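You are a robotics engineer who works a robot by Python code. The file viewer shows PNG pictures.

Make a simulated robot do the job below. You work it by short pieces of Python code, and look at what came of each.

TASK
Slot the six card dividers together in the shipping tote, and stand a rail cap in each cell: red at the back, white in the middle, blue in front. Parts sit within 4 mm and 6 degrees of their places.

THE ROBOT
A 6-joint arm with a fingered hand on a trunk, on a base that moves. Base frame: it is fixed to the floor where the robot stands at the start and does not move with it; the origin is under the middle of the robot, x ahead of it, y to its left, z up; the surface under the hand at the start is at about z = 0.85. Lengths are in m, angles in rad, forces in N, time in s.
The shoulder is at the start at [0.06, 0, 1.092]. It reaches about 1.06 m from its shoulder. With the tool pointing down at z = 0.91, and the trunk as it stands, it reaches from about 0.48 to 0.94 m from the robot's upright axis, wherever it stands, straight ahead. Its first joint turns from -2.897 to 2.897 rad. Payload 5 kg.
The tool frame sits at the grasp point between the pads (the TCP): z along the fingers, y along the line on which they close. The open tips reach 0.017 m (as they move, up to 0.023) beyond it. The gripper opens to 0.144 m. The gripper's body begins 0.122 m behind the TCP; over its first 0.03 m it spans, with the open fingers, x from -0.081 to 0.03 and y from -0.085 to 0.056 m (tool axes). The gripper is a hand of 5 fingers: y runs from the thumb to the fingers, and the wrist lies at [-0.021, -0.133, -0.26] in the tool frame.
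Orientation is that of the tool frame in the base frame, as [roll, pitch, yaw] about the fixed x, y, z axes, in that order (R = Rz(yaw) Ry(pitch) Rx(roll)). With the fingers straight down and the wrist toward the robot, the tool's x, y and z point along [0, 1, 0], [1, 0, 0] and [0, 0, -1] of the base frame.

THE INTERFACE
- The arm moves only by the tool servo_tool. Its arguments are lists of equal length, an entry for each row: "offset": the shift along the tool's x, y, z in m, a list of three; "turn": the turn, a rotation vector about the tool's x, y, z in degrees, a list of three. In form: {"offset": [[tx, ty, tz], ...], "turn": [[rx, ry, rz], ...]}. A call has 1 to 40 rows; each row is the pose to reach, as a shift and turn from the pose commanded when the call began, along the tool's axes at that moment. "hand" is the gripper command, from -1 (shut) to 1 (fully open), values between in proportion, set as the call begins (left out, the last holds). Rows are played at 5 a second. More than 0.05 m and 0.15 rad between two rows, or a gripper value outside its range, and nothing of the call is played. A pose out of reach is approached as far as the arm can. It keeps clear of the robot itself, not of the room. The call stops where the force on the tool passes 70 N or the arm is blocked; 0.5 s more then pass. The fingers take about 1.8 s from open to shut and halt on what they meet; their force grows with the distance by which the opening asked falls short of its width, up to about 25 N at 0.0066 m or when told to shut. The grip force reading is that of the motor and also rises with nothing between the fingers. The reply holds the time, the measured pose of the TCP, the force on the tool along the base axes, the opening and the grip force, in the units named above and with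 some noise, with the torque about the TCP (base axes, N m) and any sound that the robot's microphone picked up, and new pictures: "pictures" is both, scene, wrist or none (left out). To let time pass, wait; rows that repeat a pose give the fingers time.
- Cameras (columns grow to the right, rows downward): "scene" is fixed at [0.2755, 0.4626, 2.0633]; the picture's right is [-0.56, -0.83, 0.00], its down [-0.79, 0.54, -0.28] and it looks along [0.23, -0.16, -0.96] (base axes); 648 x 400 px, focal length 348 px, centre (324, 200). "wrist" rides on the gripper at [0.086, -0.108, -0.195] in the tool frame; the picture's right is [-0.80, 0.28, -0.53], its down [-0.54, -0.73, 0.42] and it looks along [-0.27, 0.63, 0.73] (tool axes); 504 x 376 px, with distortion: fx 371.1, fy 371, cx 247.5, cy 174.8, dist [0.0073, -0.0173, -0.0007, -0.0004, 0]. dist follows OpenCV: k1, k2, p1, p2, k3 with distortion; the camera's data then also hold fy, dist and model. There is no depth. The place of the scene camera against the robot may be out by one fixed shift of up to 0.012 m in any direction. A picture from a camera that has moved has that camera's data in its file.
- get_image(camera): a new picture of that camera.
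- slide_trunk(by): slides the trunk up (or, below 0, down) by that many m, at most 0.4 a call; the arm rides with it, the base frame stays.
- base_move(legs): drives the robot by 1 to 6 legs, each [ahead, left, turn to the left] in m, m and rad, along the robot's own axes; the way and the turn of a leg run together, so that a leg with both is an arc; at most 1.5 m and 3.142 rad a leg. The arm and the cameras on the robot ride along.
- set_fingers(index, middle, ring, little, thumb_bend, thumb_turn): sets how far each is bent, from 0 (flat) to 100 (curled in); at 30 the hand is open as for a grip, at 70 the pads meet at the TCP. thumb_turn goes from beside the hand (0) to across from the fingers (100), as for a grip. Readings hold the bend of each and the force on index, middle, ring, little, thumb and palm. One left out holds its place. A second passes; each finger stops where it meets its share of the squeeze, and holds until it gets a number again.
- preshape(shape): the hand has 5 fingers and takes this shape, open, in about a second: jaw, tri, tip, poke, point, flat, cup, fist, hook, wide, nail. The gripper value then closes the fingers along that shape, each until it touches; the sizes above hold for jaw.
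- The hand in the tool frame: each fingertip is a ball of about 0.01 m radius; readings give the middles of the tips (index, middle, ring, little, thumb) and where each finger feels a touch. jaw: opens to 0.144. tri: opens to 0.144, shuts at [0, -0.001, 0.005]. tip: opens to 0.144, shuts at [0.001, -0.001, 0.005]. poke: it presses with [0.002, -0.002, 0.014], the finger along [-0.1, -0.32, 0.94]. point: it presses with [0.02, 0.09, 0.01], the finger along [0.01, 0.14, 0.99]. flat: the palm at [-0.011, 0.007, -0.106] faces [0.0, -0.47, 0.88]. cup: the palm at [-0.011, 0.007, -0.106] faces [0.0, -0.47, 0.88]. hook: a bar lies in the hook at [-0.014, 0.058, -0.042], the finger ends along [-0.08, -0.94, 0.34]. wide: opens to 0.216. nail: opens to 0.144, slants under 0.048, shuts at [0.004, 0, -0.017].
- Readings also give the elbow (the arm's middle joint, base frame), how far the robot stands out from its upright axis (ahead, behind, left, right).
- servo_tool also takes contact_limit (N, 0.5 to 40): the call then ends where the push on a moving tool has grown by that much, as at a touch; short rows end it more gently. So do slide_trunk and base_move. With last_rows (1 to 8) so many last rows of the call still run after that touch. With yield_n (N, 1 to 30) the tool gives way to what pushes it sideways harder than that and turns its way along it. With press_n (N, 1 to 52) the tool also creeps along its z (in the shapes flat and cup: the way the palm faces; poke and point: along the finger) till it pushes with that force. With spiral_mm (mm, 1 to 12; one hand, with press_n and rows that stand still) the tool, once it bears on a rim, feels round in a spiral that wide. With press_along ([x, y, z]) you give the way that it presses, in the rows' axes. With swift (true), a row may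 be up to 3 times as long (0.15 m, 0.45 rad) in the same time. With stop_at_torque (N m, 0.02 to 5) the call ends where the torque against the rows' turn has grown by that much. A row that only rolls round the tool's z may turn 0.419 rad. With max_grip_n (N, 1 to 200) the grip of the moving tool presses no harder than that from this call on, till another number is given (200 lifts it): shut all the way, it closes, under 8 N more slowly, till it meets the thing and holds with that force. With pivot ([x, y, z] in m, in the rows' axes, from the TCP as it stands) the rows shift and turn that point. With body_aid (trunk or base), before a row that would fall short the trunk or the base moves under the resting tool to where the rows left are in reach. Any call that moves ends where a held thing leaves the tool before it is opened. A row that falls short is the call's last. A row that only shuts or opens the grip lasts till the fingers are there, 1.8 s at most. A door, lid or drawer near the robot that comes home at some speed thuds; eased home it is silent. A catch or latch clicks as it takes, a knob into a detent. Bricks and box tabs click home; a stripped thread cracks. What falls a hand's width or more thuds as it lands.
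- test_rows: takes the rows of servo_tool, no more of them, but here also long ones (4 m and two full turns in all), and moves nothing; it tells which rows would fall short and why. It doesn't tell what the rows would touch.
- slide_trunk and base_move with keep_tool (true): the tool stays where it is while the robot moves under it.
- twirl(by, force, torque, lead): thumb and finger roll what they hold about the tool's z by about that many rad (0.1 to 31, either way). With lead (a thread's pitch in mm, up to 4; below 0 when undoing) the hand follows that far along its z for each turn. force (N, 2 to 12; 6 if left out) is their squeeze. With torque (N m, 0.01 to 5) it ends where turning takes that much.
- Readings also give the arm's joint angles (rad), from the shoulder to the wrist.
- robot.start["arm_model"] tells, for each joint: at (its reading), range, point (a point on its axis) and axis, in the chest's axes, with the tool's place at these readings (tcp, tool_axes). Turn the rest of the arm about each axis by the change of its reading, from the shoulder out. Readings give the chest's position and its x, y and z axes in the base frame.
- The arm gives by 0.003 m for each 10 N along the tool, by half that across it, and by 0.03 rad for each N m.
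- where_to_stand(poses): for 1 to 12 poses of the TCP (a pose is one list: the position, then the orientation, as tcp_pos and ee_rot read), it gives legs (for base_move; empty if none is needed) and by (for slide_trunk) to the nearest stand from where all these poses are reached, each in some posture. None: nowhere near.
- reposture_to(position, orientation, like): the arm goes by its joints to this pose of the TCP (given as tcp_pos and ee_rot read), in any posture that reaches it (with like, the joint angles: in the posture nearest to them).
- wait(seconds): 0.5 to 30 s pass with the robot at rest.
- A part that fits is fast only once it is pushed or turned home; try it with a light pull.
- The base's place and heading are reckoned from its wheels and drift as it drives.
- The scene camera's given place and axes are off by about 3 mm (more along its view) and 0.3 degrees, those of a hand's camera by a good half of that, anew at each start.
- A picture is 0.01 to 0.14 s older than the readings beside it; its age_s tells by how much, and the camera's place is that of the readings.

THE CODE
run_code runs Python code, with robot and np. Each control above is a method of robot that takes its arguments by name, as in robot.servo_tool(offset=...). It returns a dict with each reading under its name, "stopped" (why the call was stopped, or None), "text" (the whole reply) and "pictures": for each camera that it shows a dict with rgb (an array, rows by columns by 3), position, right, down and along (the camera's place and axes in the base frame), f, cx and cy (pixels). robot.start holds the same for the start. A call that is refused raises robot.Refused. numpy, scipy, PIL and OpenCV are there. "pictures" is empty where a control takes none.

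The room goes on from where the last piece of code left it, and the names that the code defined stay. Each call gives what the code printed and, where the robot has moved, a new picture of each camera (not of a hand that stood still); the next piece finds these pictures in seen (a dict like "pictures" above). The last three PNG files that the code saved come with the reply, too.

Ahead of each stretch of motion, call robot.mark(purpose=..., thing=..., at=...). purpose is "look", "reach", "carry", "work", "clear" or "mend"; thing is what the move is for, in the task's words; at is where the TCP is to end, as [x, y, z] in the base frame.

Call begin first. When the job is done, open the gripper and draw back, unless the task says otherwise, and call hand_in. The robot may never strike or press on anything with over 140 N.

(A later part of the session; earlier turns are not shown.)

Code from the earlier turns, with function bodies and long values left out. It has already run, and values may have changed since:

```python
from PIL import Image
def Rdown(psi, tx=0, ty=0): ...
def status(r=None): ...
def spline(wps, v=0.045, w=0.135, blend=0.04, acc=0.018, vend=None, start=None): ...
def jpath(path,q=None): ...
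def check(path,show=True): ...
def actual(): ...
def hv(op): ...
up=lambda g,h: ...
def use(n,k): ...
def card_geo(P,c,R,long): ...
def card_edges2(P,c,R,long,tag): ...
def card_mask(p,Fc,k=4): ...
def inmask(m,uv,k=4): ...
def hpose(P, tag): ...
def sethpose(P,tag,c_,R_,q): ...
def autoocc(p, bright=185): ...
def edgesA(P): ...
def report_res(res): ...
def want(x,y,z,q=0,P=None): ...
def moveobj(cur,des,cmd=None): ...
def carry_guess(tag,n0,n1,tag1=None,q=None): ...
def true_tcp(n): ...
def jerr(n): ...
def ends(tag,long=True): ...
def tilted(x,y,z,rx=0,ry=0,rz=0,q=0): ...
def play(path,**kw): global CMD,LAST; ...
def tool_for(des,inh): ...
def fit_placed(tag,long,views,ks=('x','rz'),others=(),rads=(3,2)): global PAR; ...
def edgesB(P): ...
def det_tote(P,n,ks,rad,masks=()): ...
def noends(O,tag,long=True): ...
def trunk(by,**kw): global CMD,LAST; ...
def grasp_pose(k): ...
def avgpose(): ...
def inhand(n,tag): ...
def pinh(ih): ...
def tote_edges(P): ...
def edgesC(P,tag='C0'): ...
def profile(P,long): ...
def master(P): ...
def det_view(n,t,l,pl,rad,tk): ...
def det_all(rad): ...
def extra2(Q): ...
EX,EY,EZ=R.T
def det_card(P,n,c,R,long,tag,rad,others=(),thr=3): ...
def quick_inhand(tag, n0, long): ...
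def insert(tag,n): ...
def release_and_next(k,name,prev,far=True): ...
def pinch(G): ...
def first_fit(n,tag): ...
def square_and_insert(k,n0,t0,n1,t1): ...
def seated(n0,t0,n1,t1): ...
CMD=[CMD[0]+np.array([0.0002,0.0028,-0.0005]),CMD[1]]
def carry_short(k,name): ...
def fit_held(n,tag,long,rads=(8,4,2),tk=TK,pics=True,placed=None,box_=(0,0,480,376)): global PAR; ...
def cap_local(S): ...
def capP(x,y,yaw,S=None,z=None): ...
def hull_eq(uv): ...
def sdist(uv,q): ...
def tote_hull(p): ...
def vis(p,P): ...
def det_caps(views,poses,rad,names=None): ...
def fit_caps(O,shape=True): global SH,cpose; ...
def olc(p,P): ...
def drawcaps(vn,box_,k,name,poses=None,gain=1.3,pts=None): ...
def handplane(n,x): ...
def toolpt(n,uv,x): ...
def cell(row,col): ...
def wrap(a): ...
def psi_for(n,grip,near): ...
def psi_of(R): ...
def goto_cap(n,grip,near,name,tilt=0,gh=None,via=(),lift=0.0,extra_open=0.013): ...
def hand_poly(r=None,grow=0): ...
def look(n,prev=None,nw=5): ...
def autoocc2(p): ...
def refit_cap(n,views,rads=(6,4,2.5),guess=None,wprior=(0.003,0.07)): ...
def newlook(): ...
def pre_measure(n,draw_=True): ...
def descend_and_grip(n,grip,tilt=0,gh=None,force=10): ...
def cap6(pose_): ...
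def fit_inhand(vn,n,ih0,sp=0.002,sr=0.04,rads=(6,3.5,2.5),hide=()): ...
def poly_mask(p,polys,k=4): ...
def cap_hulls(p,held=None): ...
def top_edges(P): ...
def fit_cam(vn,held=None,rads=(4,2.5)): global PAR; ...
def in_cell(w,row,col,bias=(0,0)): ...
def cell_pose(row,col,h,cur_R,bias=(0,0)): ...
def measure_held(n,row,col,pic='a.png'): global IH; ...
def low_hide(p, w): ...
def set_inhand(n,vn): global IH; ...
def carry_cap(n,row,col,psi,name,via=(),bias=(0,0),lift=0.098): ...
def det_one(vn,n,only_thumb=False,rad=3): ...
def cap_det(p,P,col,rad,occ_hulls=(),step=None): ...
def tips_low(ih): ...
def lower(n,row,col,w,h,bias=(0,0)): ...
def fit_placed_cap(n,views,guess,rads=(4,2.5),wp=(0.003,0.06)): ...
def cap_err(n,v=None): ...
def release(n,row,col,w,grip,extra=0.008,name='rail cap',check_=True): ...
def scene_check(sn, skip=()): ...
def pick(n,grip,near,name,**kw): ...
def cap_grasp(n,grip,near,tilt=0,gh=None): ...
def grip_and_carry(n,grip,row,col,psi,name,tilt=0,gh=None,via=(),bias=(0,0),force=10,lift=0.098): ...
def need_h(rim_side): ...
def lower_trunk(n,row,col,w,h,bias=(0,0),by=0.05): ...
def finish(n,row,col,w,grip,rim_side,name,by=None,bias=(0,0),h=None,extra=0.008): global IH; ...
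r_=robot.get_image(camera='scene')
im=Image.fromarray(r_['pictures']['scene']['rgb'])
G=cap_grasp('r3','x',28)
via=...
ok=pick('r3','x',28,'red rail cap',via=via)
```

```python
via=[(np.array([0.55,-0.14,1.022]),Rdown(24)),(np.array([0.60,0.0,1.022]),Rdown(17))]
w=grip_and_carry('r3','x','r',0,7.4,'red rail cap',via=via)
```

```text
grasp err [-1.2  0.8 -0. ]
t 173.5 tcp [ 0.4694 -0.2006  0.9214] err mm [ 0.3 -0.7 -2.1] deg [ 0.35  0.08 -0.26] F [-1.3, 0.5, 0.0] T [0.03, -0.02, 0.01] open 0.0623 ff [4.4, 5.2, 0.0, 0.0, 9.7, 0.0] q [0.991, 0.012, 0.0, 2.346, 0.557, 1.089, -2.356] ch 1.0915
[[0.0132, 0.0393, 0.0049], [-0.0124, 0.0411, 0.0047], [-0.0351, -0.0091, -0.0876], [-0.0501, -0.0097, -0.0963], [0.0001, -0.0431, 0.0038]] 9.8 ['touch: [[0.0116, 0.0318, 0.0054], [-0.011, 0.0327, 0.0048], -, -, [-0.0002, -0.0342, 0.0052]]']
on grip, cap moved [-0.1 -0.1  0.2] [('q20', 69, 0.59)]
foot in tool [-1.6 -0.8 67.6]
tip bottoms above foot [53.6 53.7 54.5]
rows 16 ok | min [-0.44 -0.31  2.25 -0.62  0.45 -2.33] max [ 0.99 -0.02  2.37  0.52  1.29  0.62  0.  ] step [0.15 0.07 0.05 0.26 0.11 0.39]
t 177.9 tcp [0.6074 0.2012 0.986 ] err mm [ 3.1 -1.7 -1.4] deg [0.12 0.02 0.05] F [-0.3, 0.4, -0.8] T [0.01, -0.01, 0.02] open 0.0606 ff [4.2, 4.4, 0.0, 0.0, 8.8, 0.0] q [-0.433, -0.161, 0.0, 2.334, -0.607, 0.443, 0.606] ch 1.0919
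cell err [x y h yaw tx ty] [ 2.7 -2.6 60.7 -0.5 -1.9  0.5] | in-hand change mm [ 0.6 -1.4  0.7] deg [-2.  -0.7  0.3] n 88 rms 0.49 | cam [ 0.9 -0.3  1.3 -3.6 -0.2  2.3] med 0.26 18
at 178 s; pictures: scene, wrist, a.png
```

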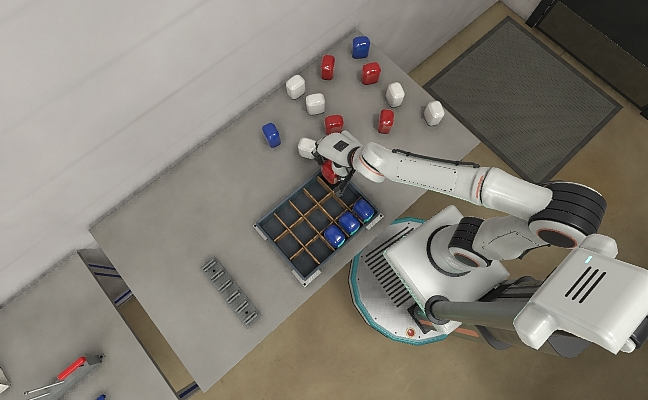

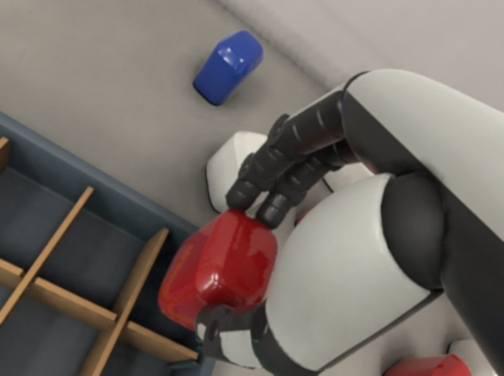

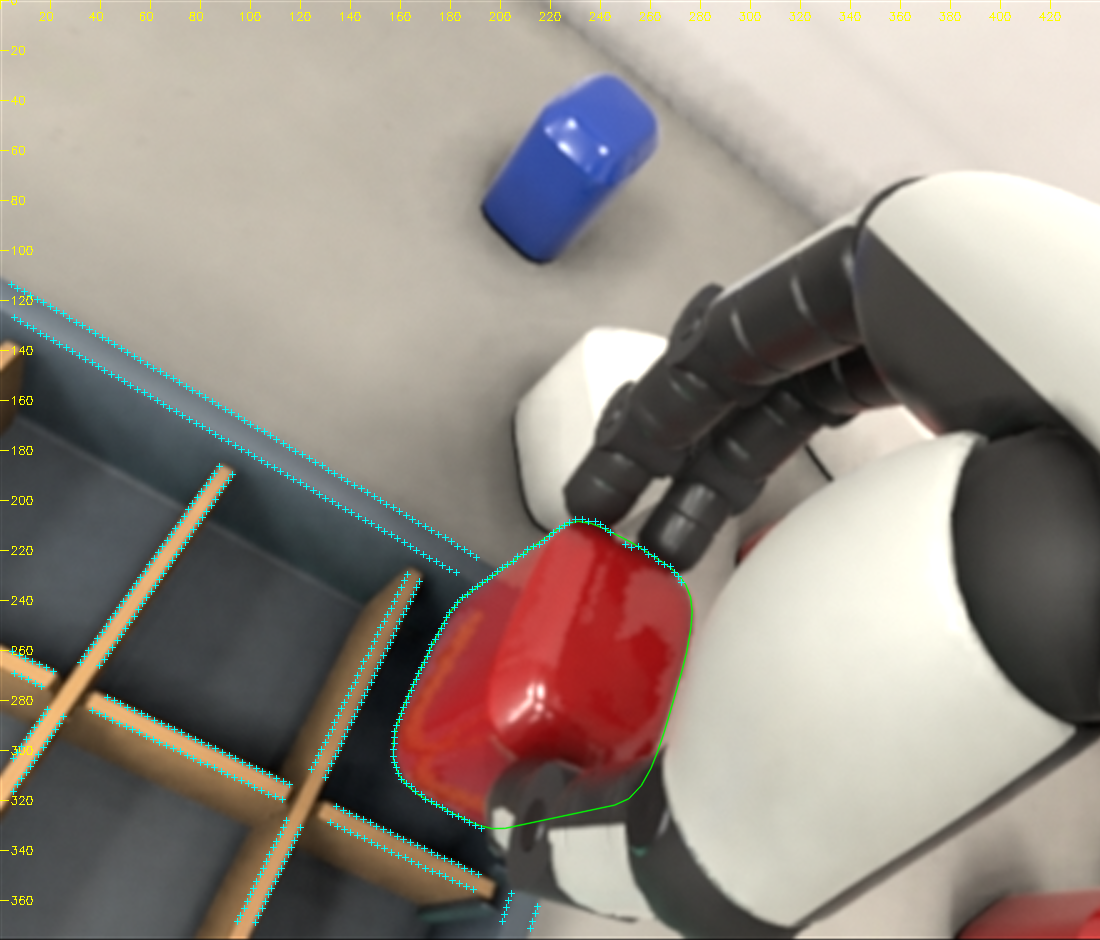

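```python
ok=finish('r3','r',0,w,'x','f','red rail cap'); print(ok)
```

```text
h 4.1
t 179.4 tcp [0.6039 0.2028 0.9299] err mm [ 1.3 -2.1 -1. ] deg [ 0.01 -0.04  0.04] F [0.7, -0.6, -0.5] T [0.01, 0.0, 0.03] open 0.0606 ff [4.1, 4.4, 0.1, 0.1, 8.8, 0.0] q [-0.428, -0.047, 0.0, 2.372, -0.703, 0.311, 0.78] ch 1.0919
cell err [x y h yaw tx ty] [-1.4  0.8  6.6 -0.   0.2 -0.2] | in-hand change mm [0.2 0.1 0.2] deg [-0.7  0.3  0.1] n 30 rms 0.52 | cam [  3.2  -4.3  -0.5 -15.3  -9.5  -2.9] med 0.23 16
rigid: [-1.8  0.4  6.7  0.1  0.9  0.1]
cell err [x y h yaw tx ty] [ 0.2  0.1  3.4  0.3 -0.4 -0.3] | in-hand change mm [ 0.  -0.1  0.1] deg [-0.5  0.1 -0.1] n 36 rms 0.64 | cam [  4.7  -3.4   1.5 -12.2 -12.5  -1.7] med 0.19 14
rigid: [ 0.   0.   3.5  0.2  0.1 -0.2]
[] 0.0759 [0.0, 0.0, 0.1, 0.0, 0.0, 0.0]
r3 settled [ 0.7 -0.7  0.6] [('q24', 28, 0.68)]
True
at 181 s; pictures: scene, wrist, b.png, a.png
```

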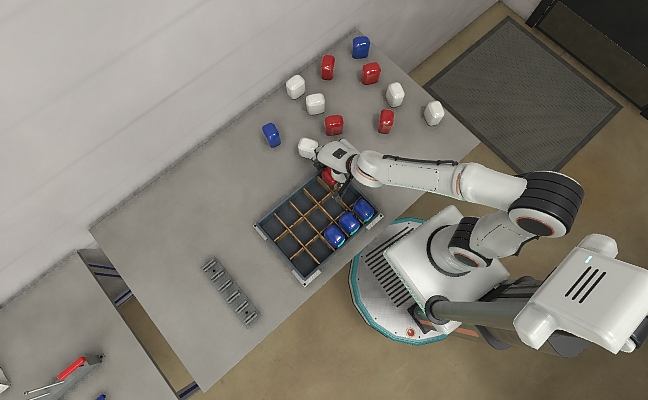

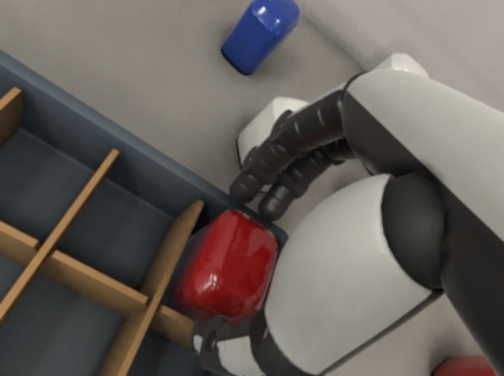

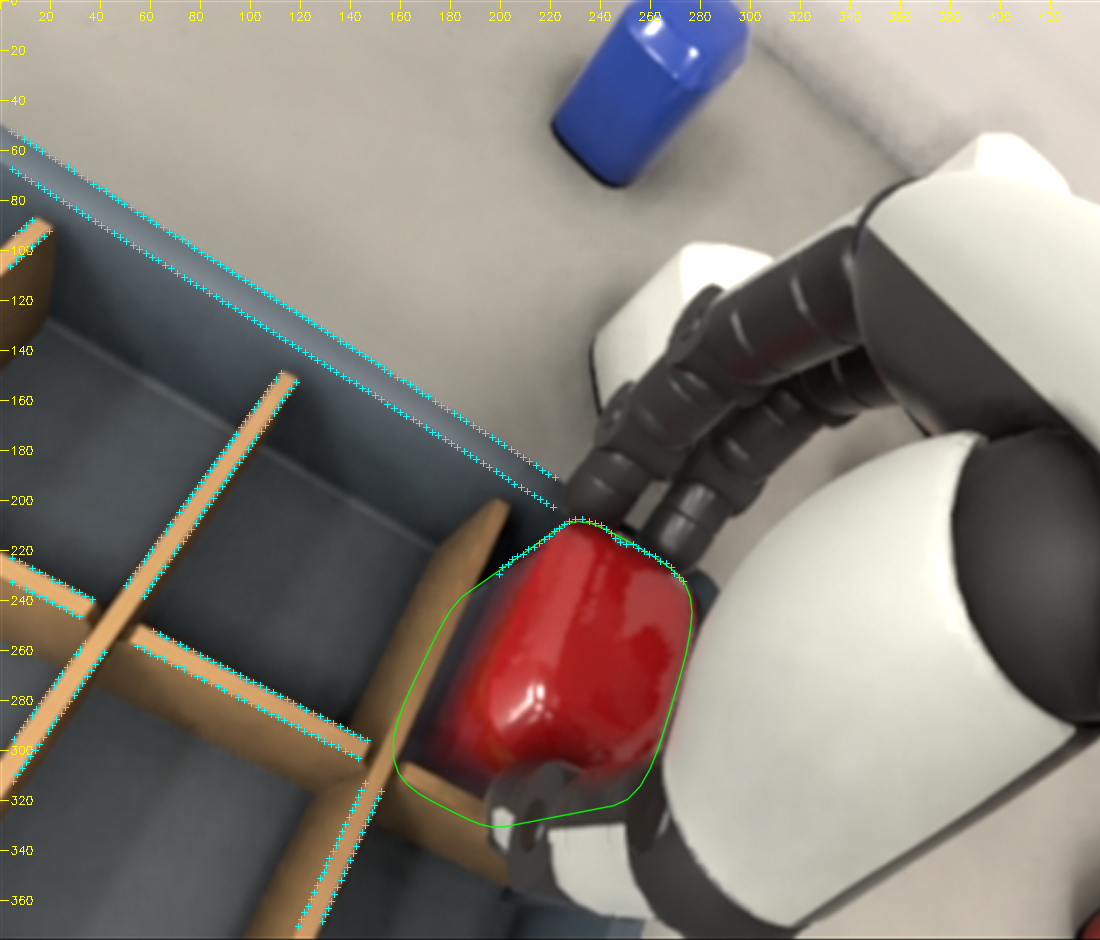

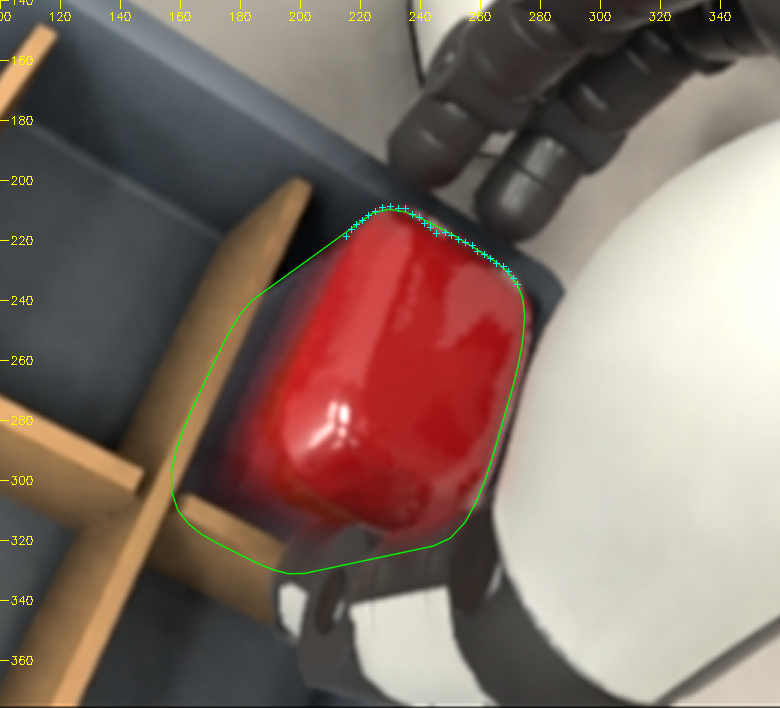

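```python
ok=pick('r1','x',65,'red rail cap',lift=0.06); print(ok)
```

```text
rows 12 ok | min [-0.43 -0.13  1.59 -0.7   0.33 -2.  ] max [0.13 0.49 2.37 0.57 1.18 0.77 0.  ] step [0.11 0.1  0.12 0.4  0.15 0.58]
t 185.2 tcp [0.7758 0.0759 0.9533] err mm [ 1.4  0.1 -1.7] deg [ 0.32 -0.08 -0.  ] F [0.3, -0.3, 0.3] T [0.0, -0.02, 0.0] open 0.0797 ff [0.0, 0.0, 0.0, 0.0, 0.0, 0.0] q [0.127, 0.494, 0.0, 1.6, 0.452, 1.159, -2.007] ch 1.0917
r1 shift mm [-0.8 -0.2] deg -0.2 [('q25', 96, 0.54), ('q25_s', 51, 0.24)]
doubt: [] | placed by scene:  b3[0.2 0.7 0.7] b1[ 0.2 -1.3  1.9] b4[ 0.2 -1.6  2.1] r3[ 0.4 -0.5  0.9]
True
at 185 s; pictures: scene, wrist, a.png
```

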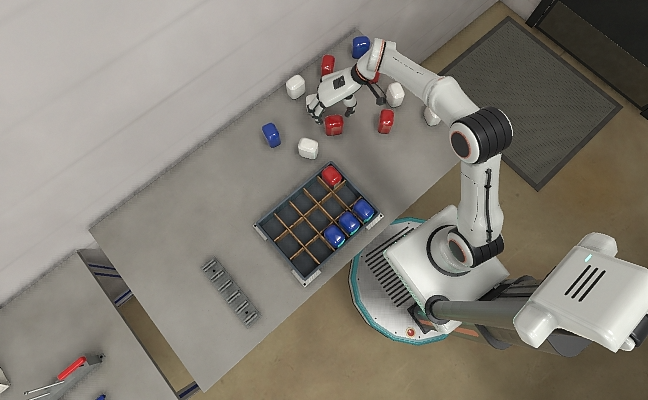

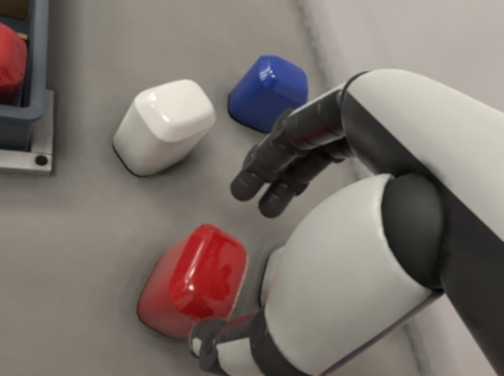

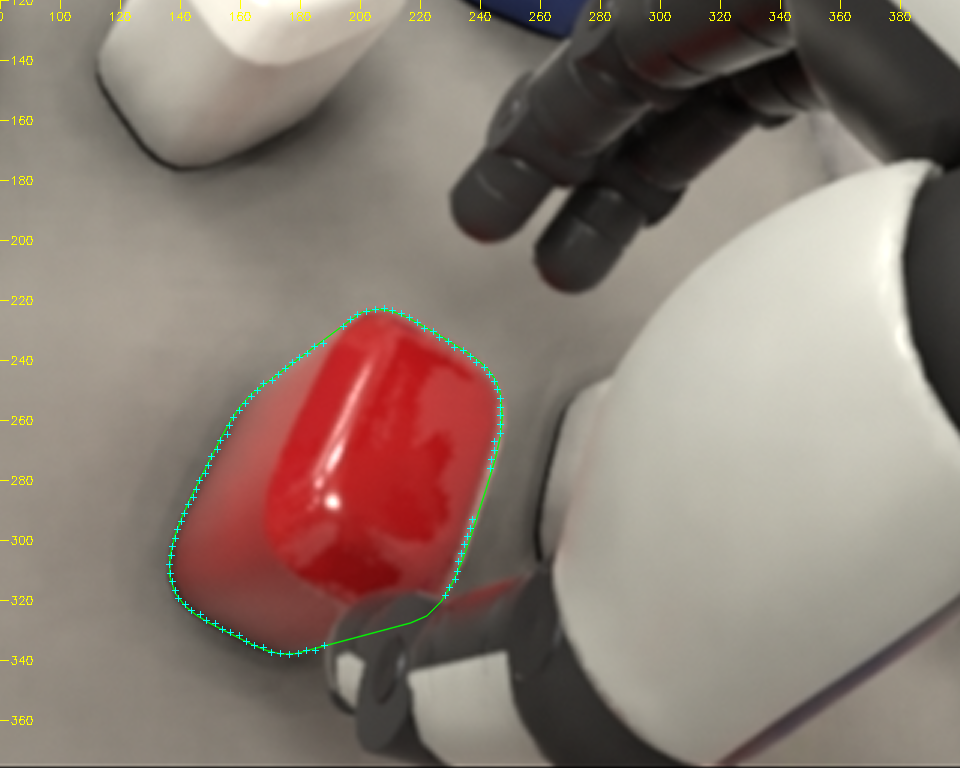

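```python
w=grip_and_carry('r1','x','r',1,7.4,'red rail cap')
```

```text
grasp err [-0.9 -1.  -0.6]
t 188.1 tcp [0.7721 0.0743 0.9204] err mm [ 0.6 -1.  -2.4] deg [ 0.32 -0.08  0.15] F [0.4, -0.6, 0.2] T [0.0, -0.01, -0.03] open 0.0614 ff [5.3, 4.5, 0.0, 0.0, 9.6, 0.1] q [0.131, 0.527, 0.0, 1.634, 0.501, 1.103, -2.049] ch 1.0917
[[0.0119, 0.0399, 0.006], [-0.0124, 0.0412, 0.005], [-0.035, -0.0095, -0.0877], [-0.0514, -0.0106, -0.096], [-0.0002, -0.0432, 0.0038]] 9.9 ['touch: [[0.0116, 0.0332, 0.0065], [-0.0103, 0.0333, 0.0049], -, -, [0.0, -0.0349, 0.0051]]']
on grip, cap moved [-0.6 -0.8 -0.2] [('q26', 72, 0.55)]
foot in tool [-0.1 -1.6 66.9]
tip bottoms above foot [51.9 52.9 53.7]
rows 13 ok | min [-0.61 -0.14  1.56 -0.81  0.48 -2.02] max [0.13 0.51 2.27 0.48 1.25 0.88 0.  ] step [0.13 0.12 0.14 0.36 0.17 0.55]
t 192.1 tcp [0.5983 0.2663 0.9846] err mm [ 1.9 -1.8 -2.1] deg [-0.   -0.07 -0.03] F [-1.1, -0.3, 0.7] T [0.01, 0.01, 0.0] open 0.0605 ff [4.9, 4.2, 0.1, 0.1, 9.3, 0.1] q [-0.602, -0.091, 0.0, 2.267, -0.799, 0.524, 0.864] ch 1.0902
cell err [x y h yaw tx ty] [ 2.7 -2.  61.5  0.2 -1.2  1.2] | in-hand change mm [ 1.  -1.1  0.8] deg [-1.6 -1.  -0.4] n 90 rms 0.46 | cam [ 1.2 -3.2  0.1 -8.4 -0.4 -2.7] med 0.22 16
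at 192 s; pictures: scene, wrist, a.png
```

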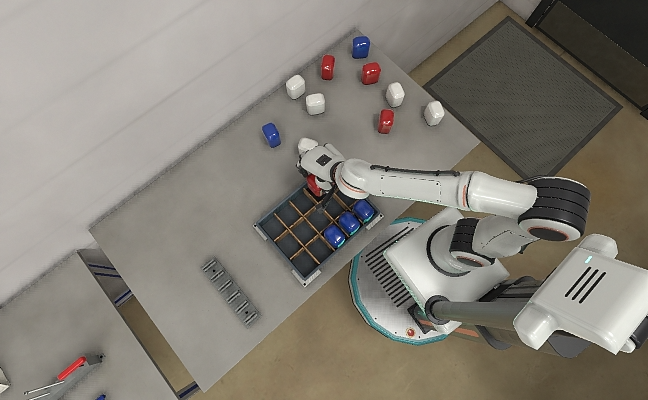

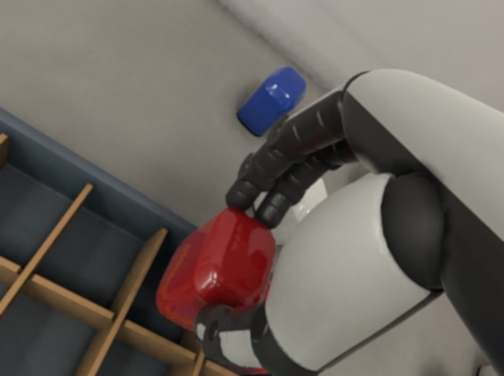

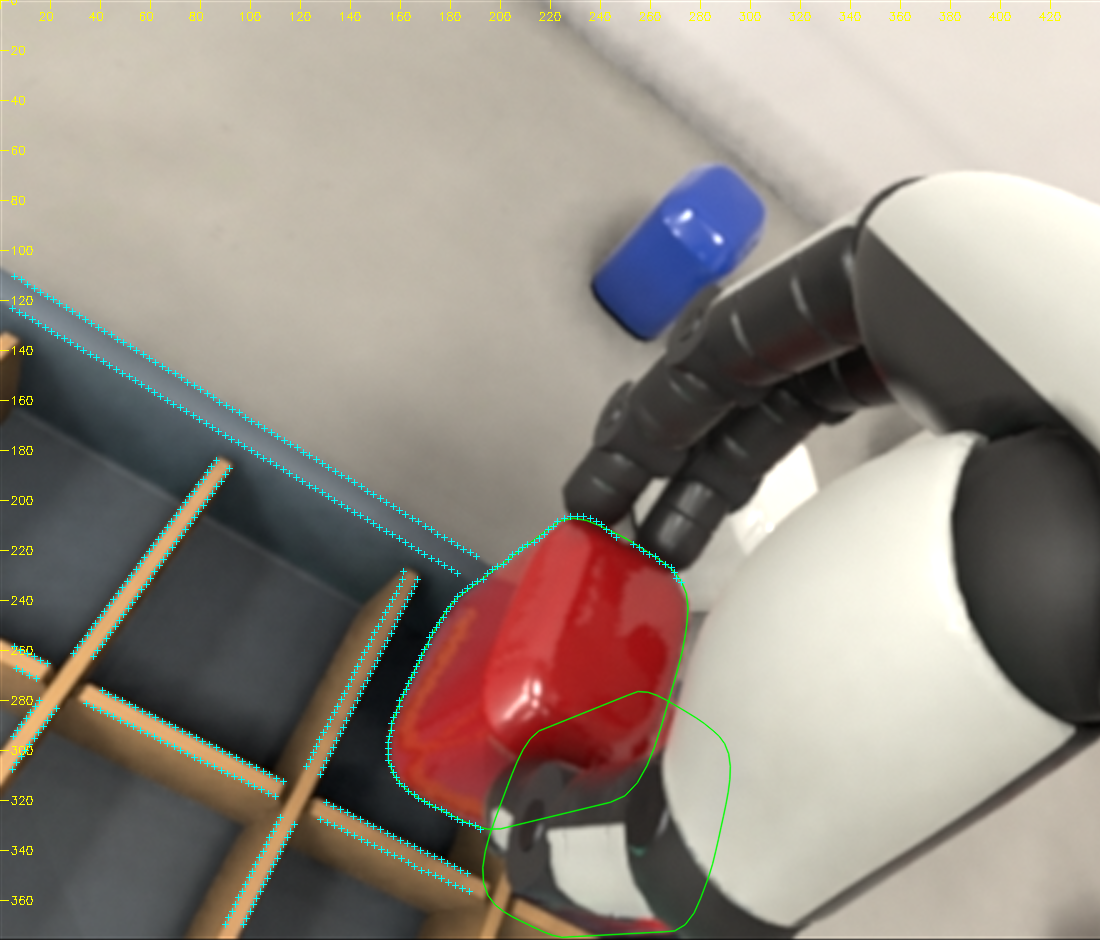

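```python
def damp(w,row,col,k=0.4,bias=(0,0)):
    e=in_cell(w,row,col)[:2]*1e-3-np.array(bias); return (w[0]-k*(e[0]*EX+e[1]*EY),w[1])
ok=finish('r1','r',1,damp(w,'r',1),'x','f','red rail cap'); print(ok)
```

```text
h 4.1
t 193.6 tcp [0.5976 0.2663 0.9288] err mm [ 2.1 -2.1 -0.5] deg [ 0.   -0.2   0.27] F [-1.0, -0.5, 0.9] T [-0.03, 0.04, -0.02] open 0.0605 ff [4.9, 4.5, 0.1, 0.0, 9.3, 0.0] q [-0.588, 0.012, 0.0, 2.321, -0.949, 0.374, 1.119] ch 1.0902
cell err [x y h yaw tx ty] [ 0.1  0.1  3.3 -0.  -0.4 -0.6] | in-hand change mm [ 0.1 -0.   0.2] deg [-0.5 -0.   0.3] n 35 rms 0.61 | cam [  3.4  -2.3   1.7  -8.4 -11.8   2.2] med 0.16 17
rigid: [-0.1 -0.   3.5  0.3  0.1 -0.6]
[] 0.076 [0.1, 0.0, 0.0, 0.2, 0.1, 0.1]
r1 settled [ 0.6  0.7 -0. ] [('q29', 31, 0.66)]
True
at 195 s; pictures: scene, wrist, b.png, a.png
```

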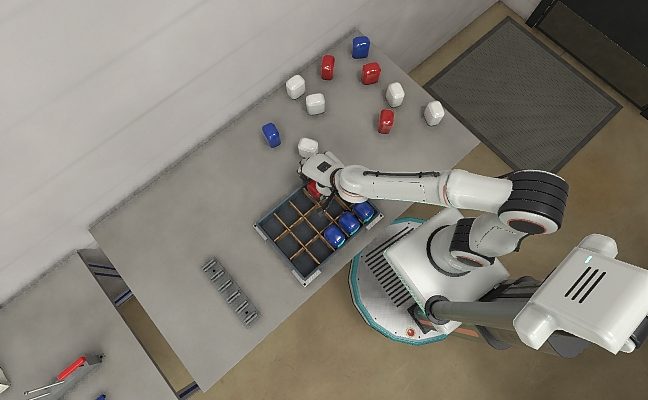

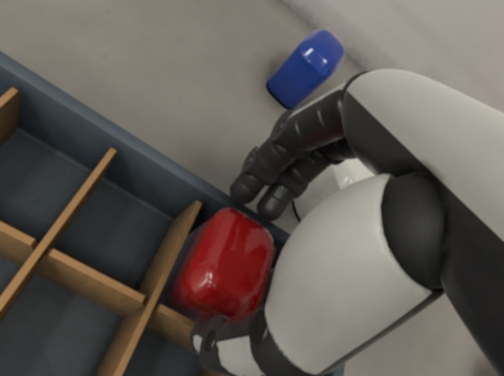

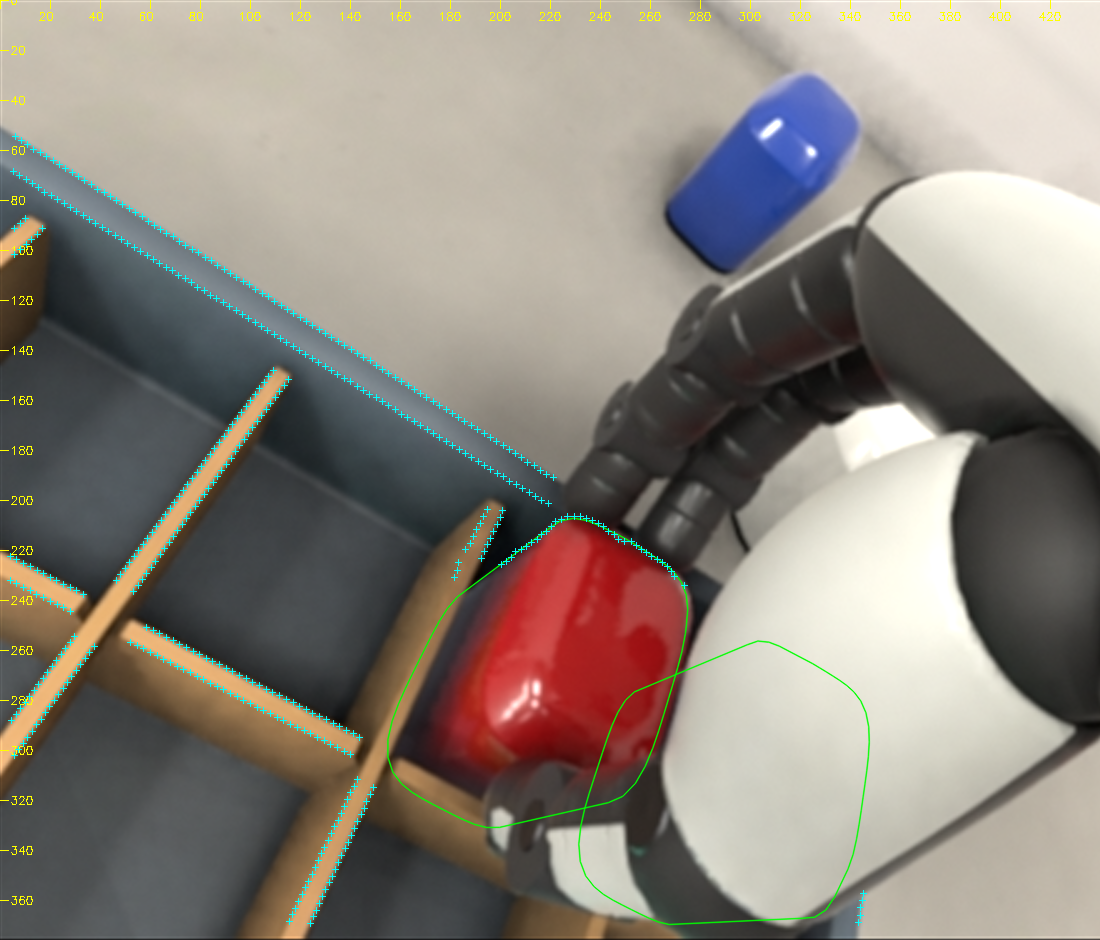

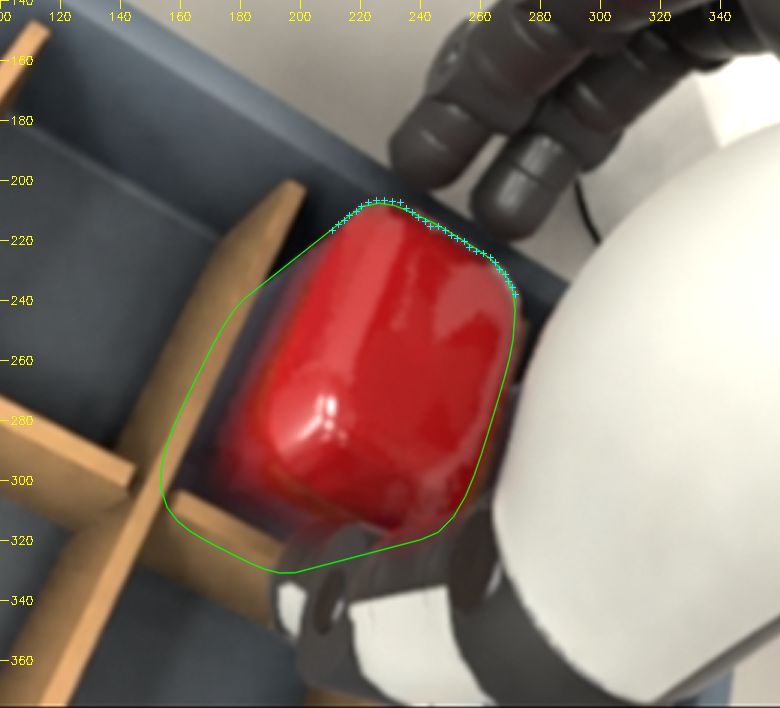

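```python
def dry(n,grip,near,tilt=0,gh=None,via=(),lift=0.06):
    G=cap_grasp(n,grip,near,tilt,gh)
    w=([up(CMD,lift)] if lift else [])+list(via)+[up(G,0.058),up(G,0.034)]
    pa=spline(w,blend=0.045,acc=0.015,vend=0.01); ok=check(pa); print(jpath(pa+[G]).round(2)); return pa
pa=dry('r2','x',-40)
```

```text
rows 13 ok | min [-0.59 -0.15  2.19 -0.96  0.42  0.81] max [ 0.12  0.05  2.32 -0.74  0.59  1.11  0.  ] step [0.09 0.05 0.04 0.11 0.07 0.15]
[[-0.59 -0.02  2.3  -0.87  0.42  1.01  0.  ]
 [-0.59 -0.07  2.28 -0.76  0.49  0.86  0.  ]
 [-0.53 -0.12  2.28 -0.74  0.54  0.81  0.  ]
 [-0.45 -0.14  2.3  -0.76  0.55  0.84  0.  ]
 [-0.36 -0.15  2.32 -0.78  0.55  0.86  0.  ]
 [-0.27 -0.15  2.32 -0.8   0.56  0.88  0.  ]
 [-0.19 -0.13  2.31 -0.81  0.56  0.9   0.  ]
 [-0.1  -0.11  2.29 -0.83  0.56  0.93  0.  ]
 [-0.02 -0.07  2.26 -0.85  0.57  0.95  0.  ]
 [ 0.05 -0.04  2.22 -0.87  0.58  0.98  0.  ]
 [ 0.1  -0.    2.19 -0.89  0.59  1.    0.  ]
 [ 0.12  0.03  2.19 -0.93  0.56  1.07  0.  ]
 [ 0.12  0.05  2.2  -0.96  0.54  1.11  0.  ]
 [ 0.12  0.11  2.23 -1.09  0.48  1.29  0.  ]]
at 195 s; pictures: scene, wrist
```

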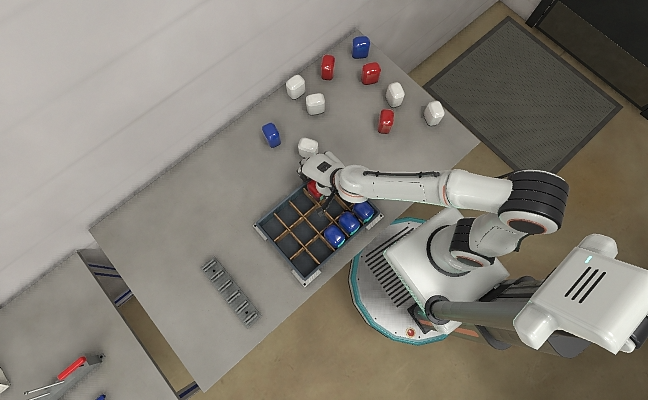

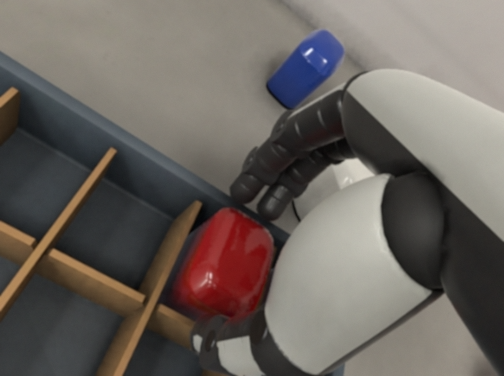

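```python
ok=pick('r2','x',-40,'red rail cap',lift=0.06); print(ok)
```

```text
rows 13 ok | min [-0.59 -0.15  2.19 -0.96  0.42  0.81] max [ 0.12  0.05  2.32 -0.74  0.59  1.11  0.  ] step [0.09 0.05 0.04 0.11 0.07 0.15]
t 198.3 tcp [ 0.6796 -0.0986  0.9523] err mm [ 1.  -1.2 -2.7] deg [0.14 0.08 0.29] F [-0.6, -0.1, 0.2] T [0.0, 0.02, -0.01] open 0.0796 ff [0.0, 0.0, 0.1, 0.0, 0.0, 0.0] q [0.12, 0.052, 0.0, 2.201, -0.951, 0.531, 1.105] ch 1.0907
r2 shift mm [0.5 1.1] deg 0.3 [('q30', 92, 0.54), ('q30_s', 23, 0.35)]
doubt: [] | placed by scene:  b3[0.4 0.1 0. ] b1[ 0.1 -1.2  2.2] b4[ 0.3 -1.7  1.6] r3[ 0.2 -0.6  0.7] r1[0.3 0.9 1.7]
True
at 198 s; pictures: scene, wrist, a.png
```

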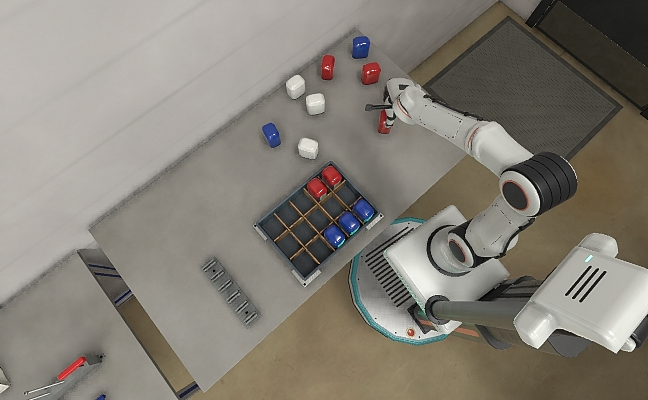

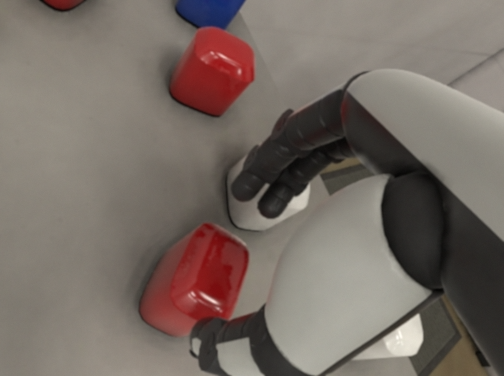

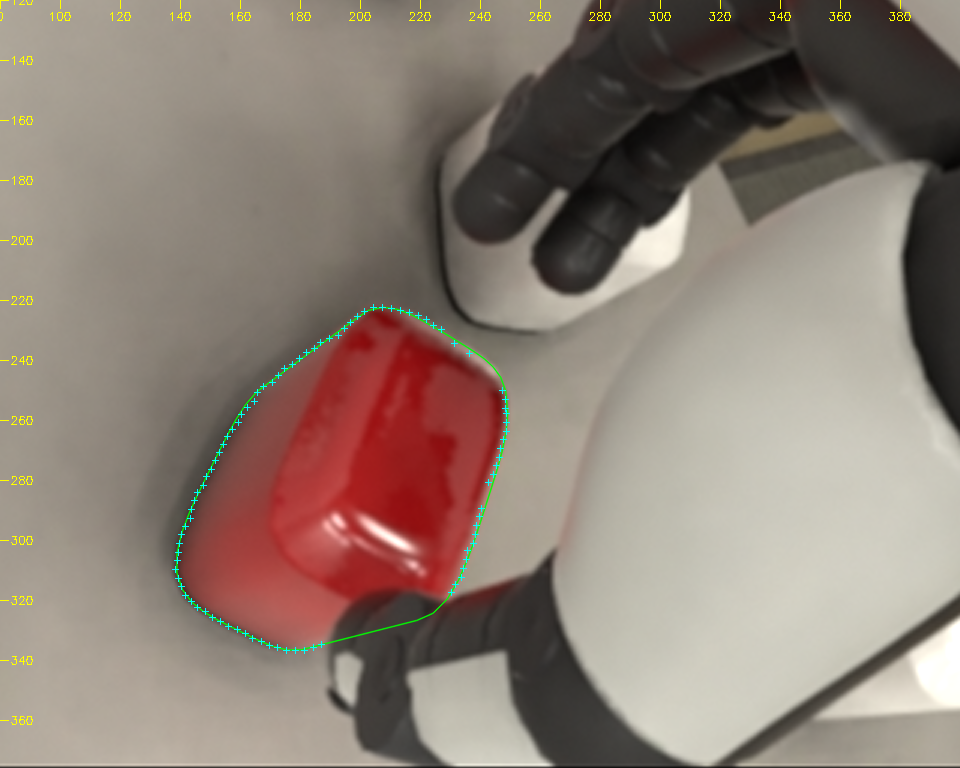

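```python
w=grip_and_carry('r2','x','r',2,7.4,'red rail cap')
```

```text
grasp err [ 0.2 -1.   0.2]
t 201.7 tcp [ 0.6805 -0.0968  0.9203] err mm [ 1.7 -1.  -2.8] deg [0.01 0.11 0.27] F [-0.3, -0.6, 0.8] T [-0.04, -0.05, 0.01] open 0.0611 ff [4.9, 5.2, 0.0, 0.1, 9.7, 0.0] q [0.113, 0.113, 0.0, 2.225, -1.089, 0.473, 1.29] ch 1.0907
[[0.0126, 0.04, 0.0063], [-0.0122, 0.0404, 0.0053], [-0.0366, -0.0073, -0.0933], [-0.0516, -0.0078, -0.0999], [-0.0003, -0.0425, 0.0035]] 10.4 ['touch: [[0.0114, 0.0319, 0.0061], [-0.011, 0.0311, 0.0059], -, -, [-0.0003, -0.0351, 0.0044]]']
on grip, cap moved [ 0.8 -0.4  0.2] [('q31', 70, 0.62)]
foot in tool [-0.4 -1.5 66.5]
tip bottoms above foot [51.  51.9 53.9]
rows 16 ok | min [-0.76 -0.17  2.12 -1.03  0.51  0.85] max [ 0.11  0.08  2.25 -0.81  0.74  1.21  0.  ] step [0.09 0.06 0.05 0.1  0.1  0.17]
t 205.9 tcp [0.589  0.3334 0.9854] err mm [ 0.9 -1.5 -0.9] deg [-0.   -0.12 -0.06] F [-0.5, -0.6, -0.9] T [0.02, -0.03, -0.02] open 0.061 ff [4.5, 5.5, 0.0, 0.1, 9.8, 0.0] q [-0.757, 0.009, 0.0, 2.161, -0.909, 0.639, 1.031] ch 1.0903
cell err [x y h yaw tx ty] [ 1.6 -1.4 60.7  0.1 -1.  -0.3] | in-hand change mm [ 0.7 -0.9  0.1] deg [-1.1  0.3 -0.2] n 92 rms 0.44 | cam [ 0.  -0.3  1.8 -2.7 -0.9  0.5] med 0.15 16
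at 206 s; pictures: scene, wrist, a.png
```

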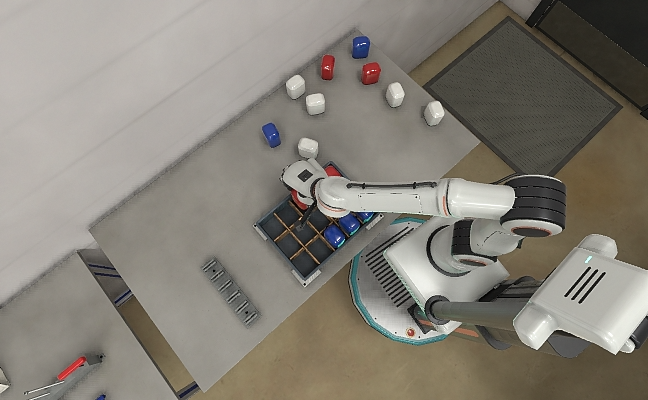

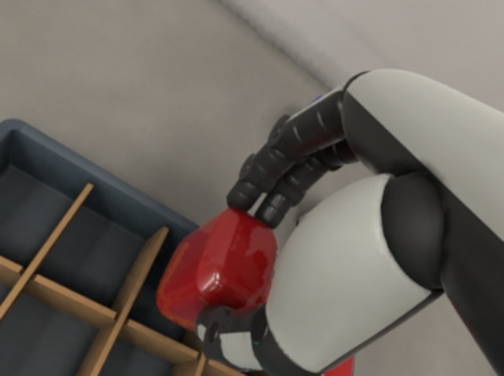

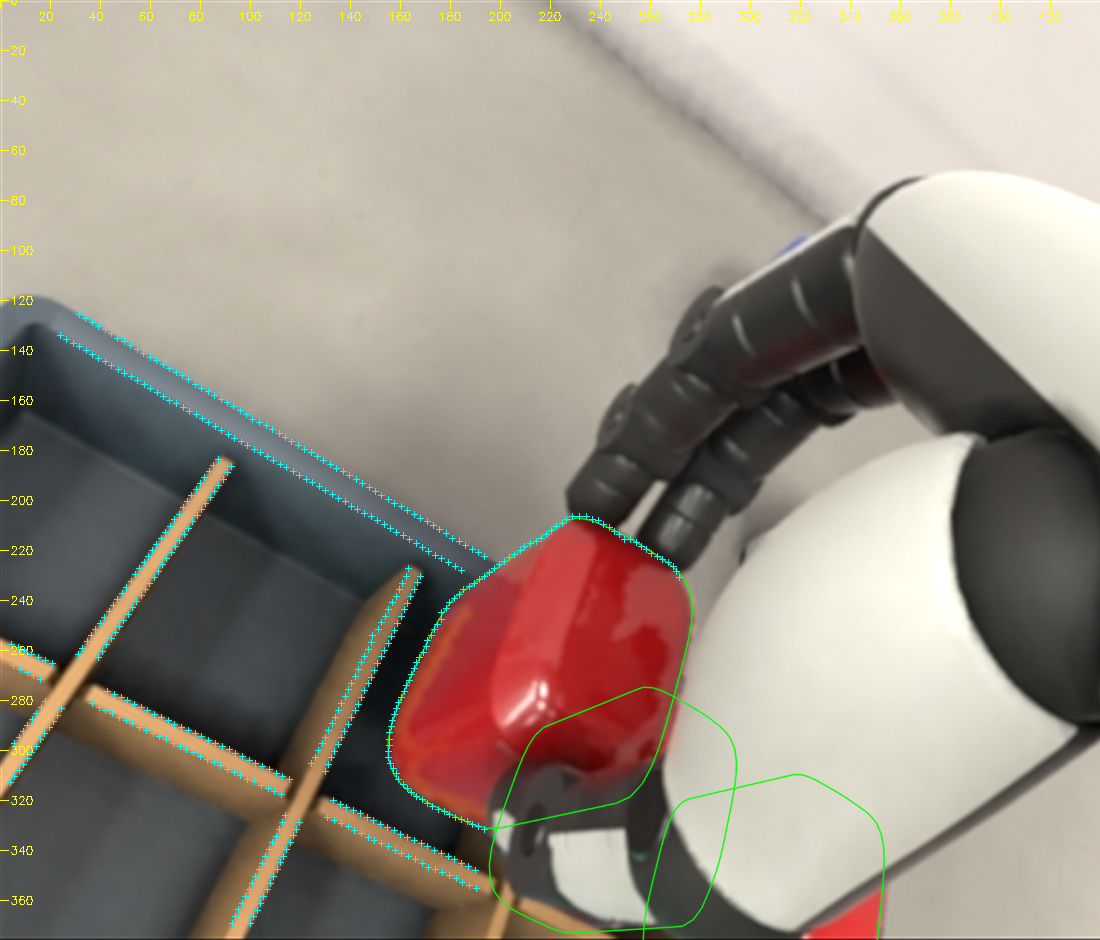

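```python
ok=finish('r2','r',2,damp(w,'r',2),'x','f','red rail cap'); print(ok)
```

```text
h 5.9
t 207.4 tcp [0.5882 0.3352 0.9306] err mm [ 0.5 -0.7 -0.9] deg [0.07 0.07 0.05] F [1.3, -0.2, -0.1] T [0.0, 0.06, 0.03] open 0.061 ff [4.5, 5.3, 0.0, 0.1, 9.8, 0.0] q [-0.756, 0.106, 0.0, 2.194, -1.011, 0.541, 1.21] ch 1.0903
cell err [x y h yaw tx ty] [ 0.4  0.7  7.4 -0.2 -0.1 -0.6] | in-hand change mm [0.2 0.1 0.1] deg [-0.4  0.2  0.4] n 34 rms 0.55 | cam [ 2.1 -1.   0.9 -2.5 -6.4  2.4] med 0.17 15
rigid: [ 0.   0.4  7.5  0.2  0.3 -0.4]
[] 0.0753 [0.0, 0.0, 0.0, 0.0, 0.0, 0.0]
r2 settled [-0.7  1.3  1.6] [('q34', 42, 0.92)]
True
at 209 s; pictures: scene, wrist, b.png, a.png
```

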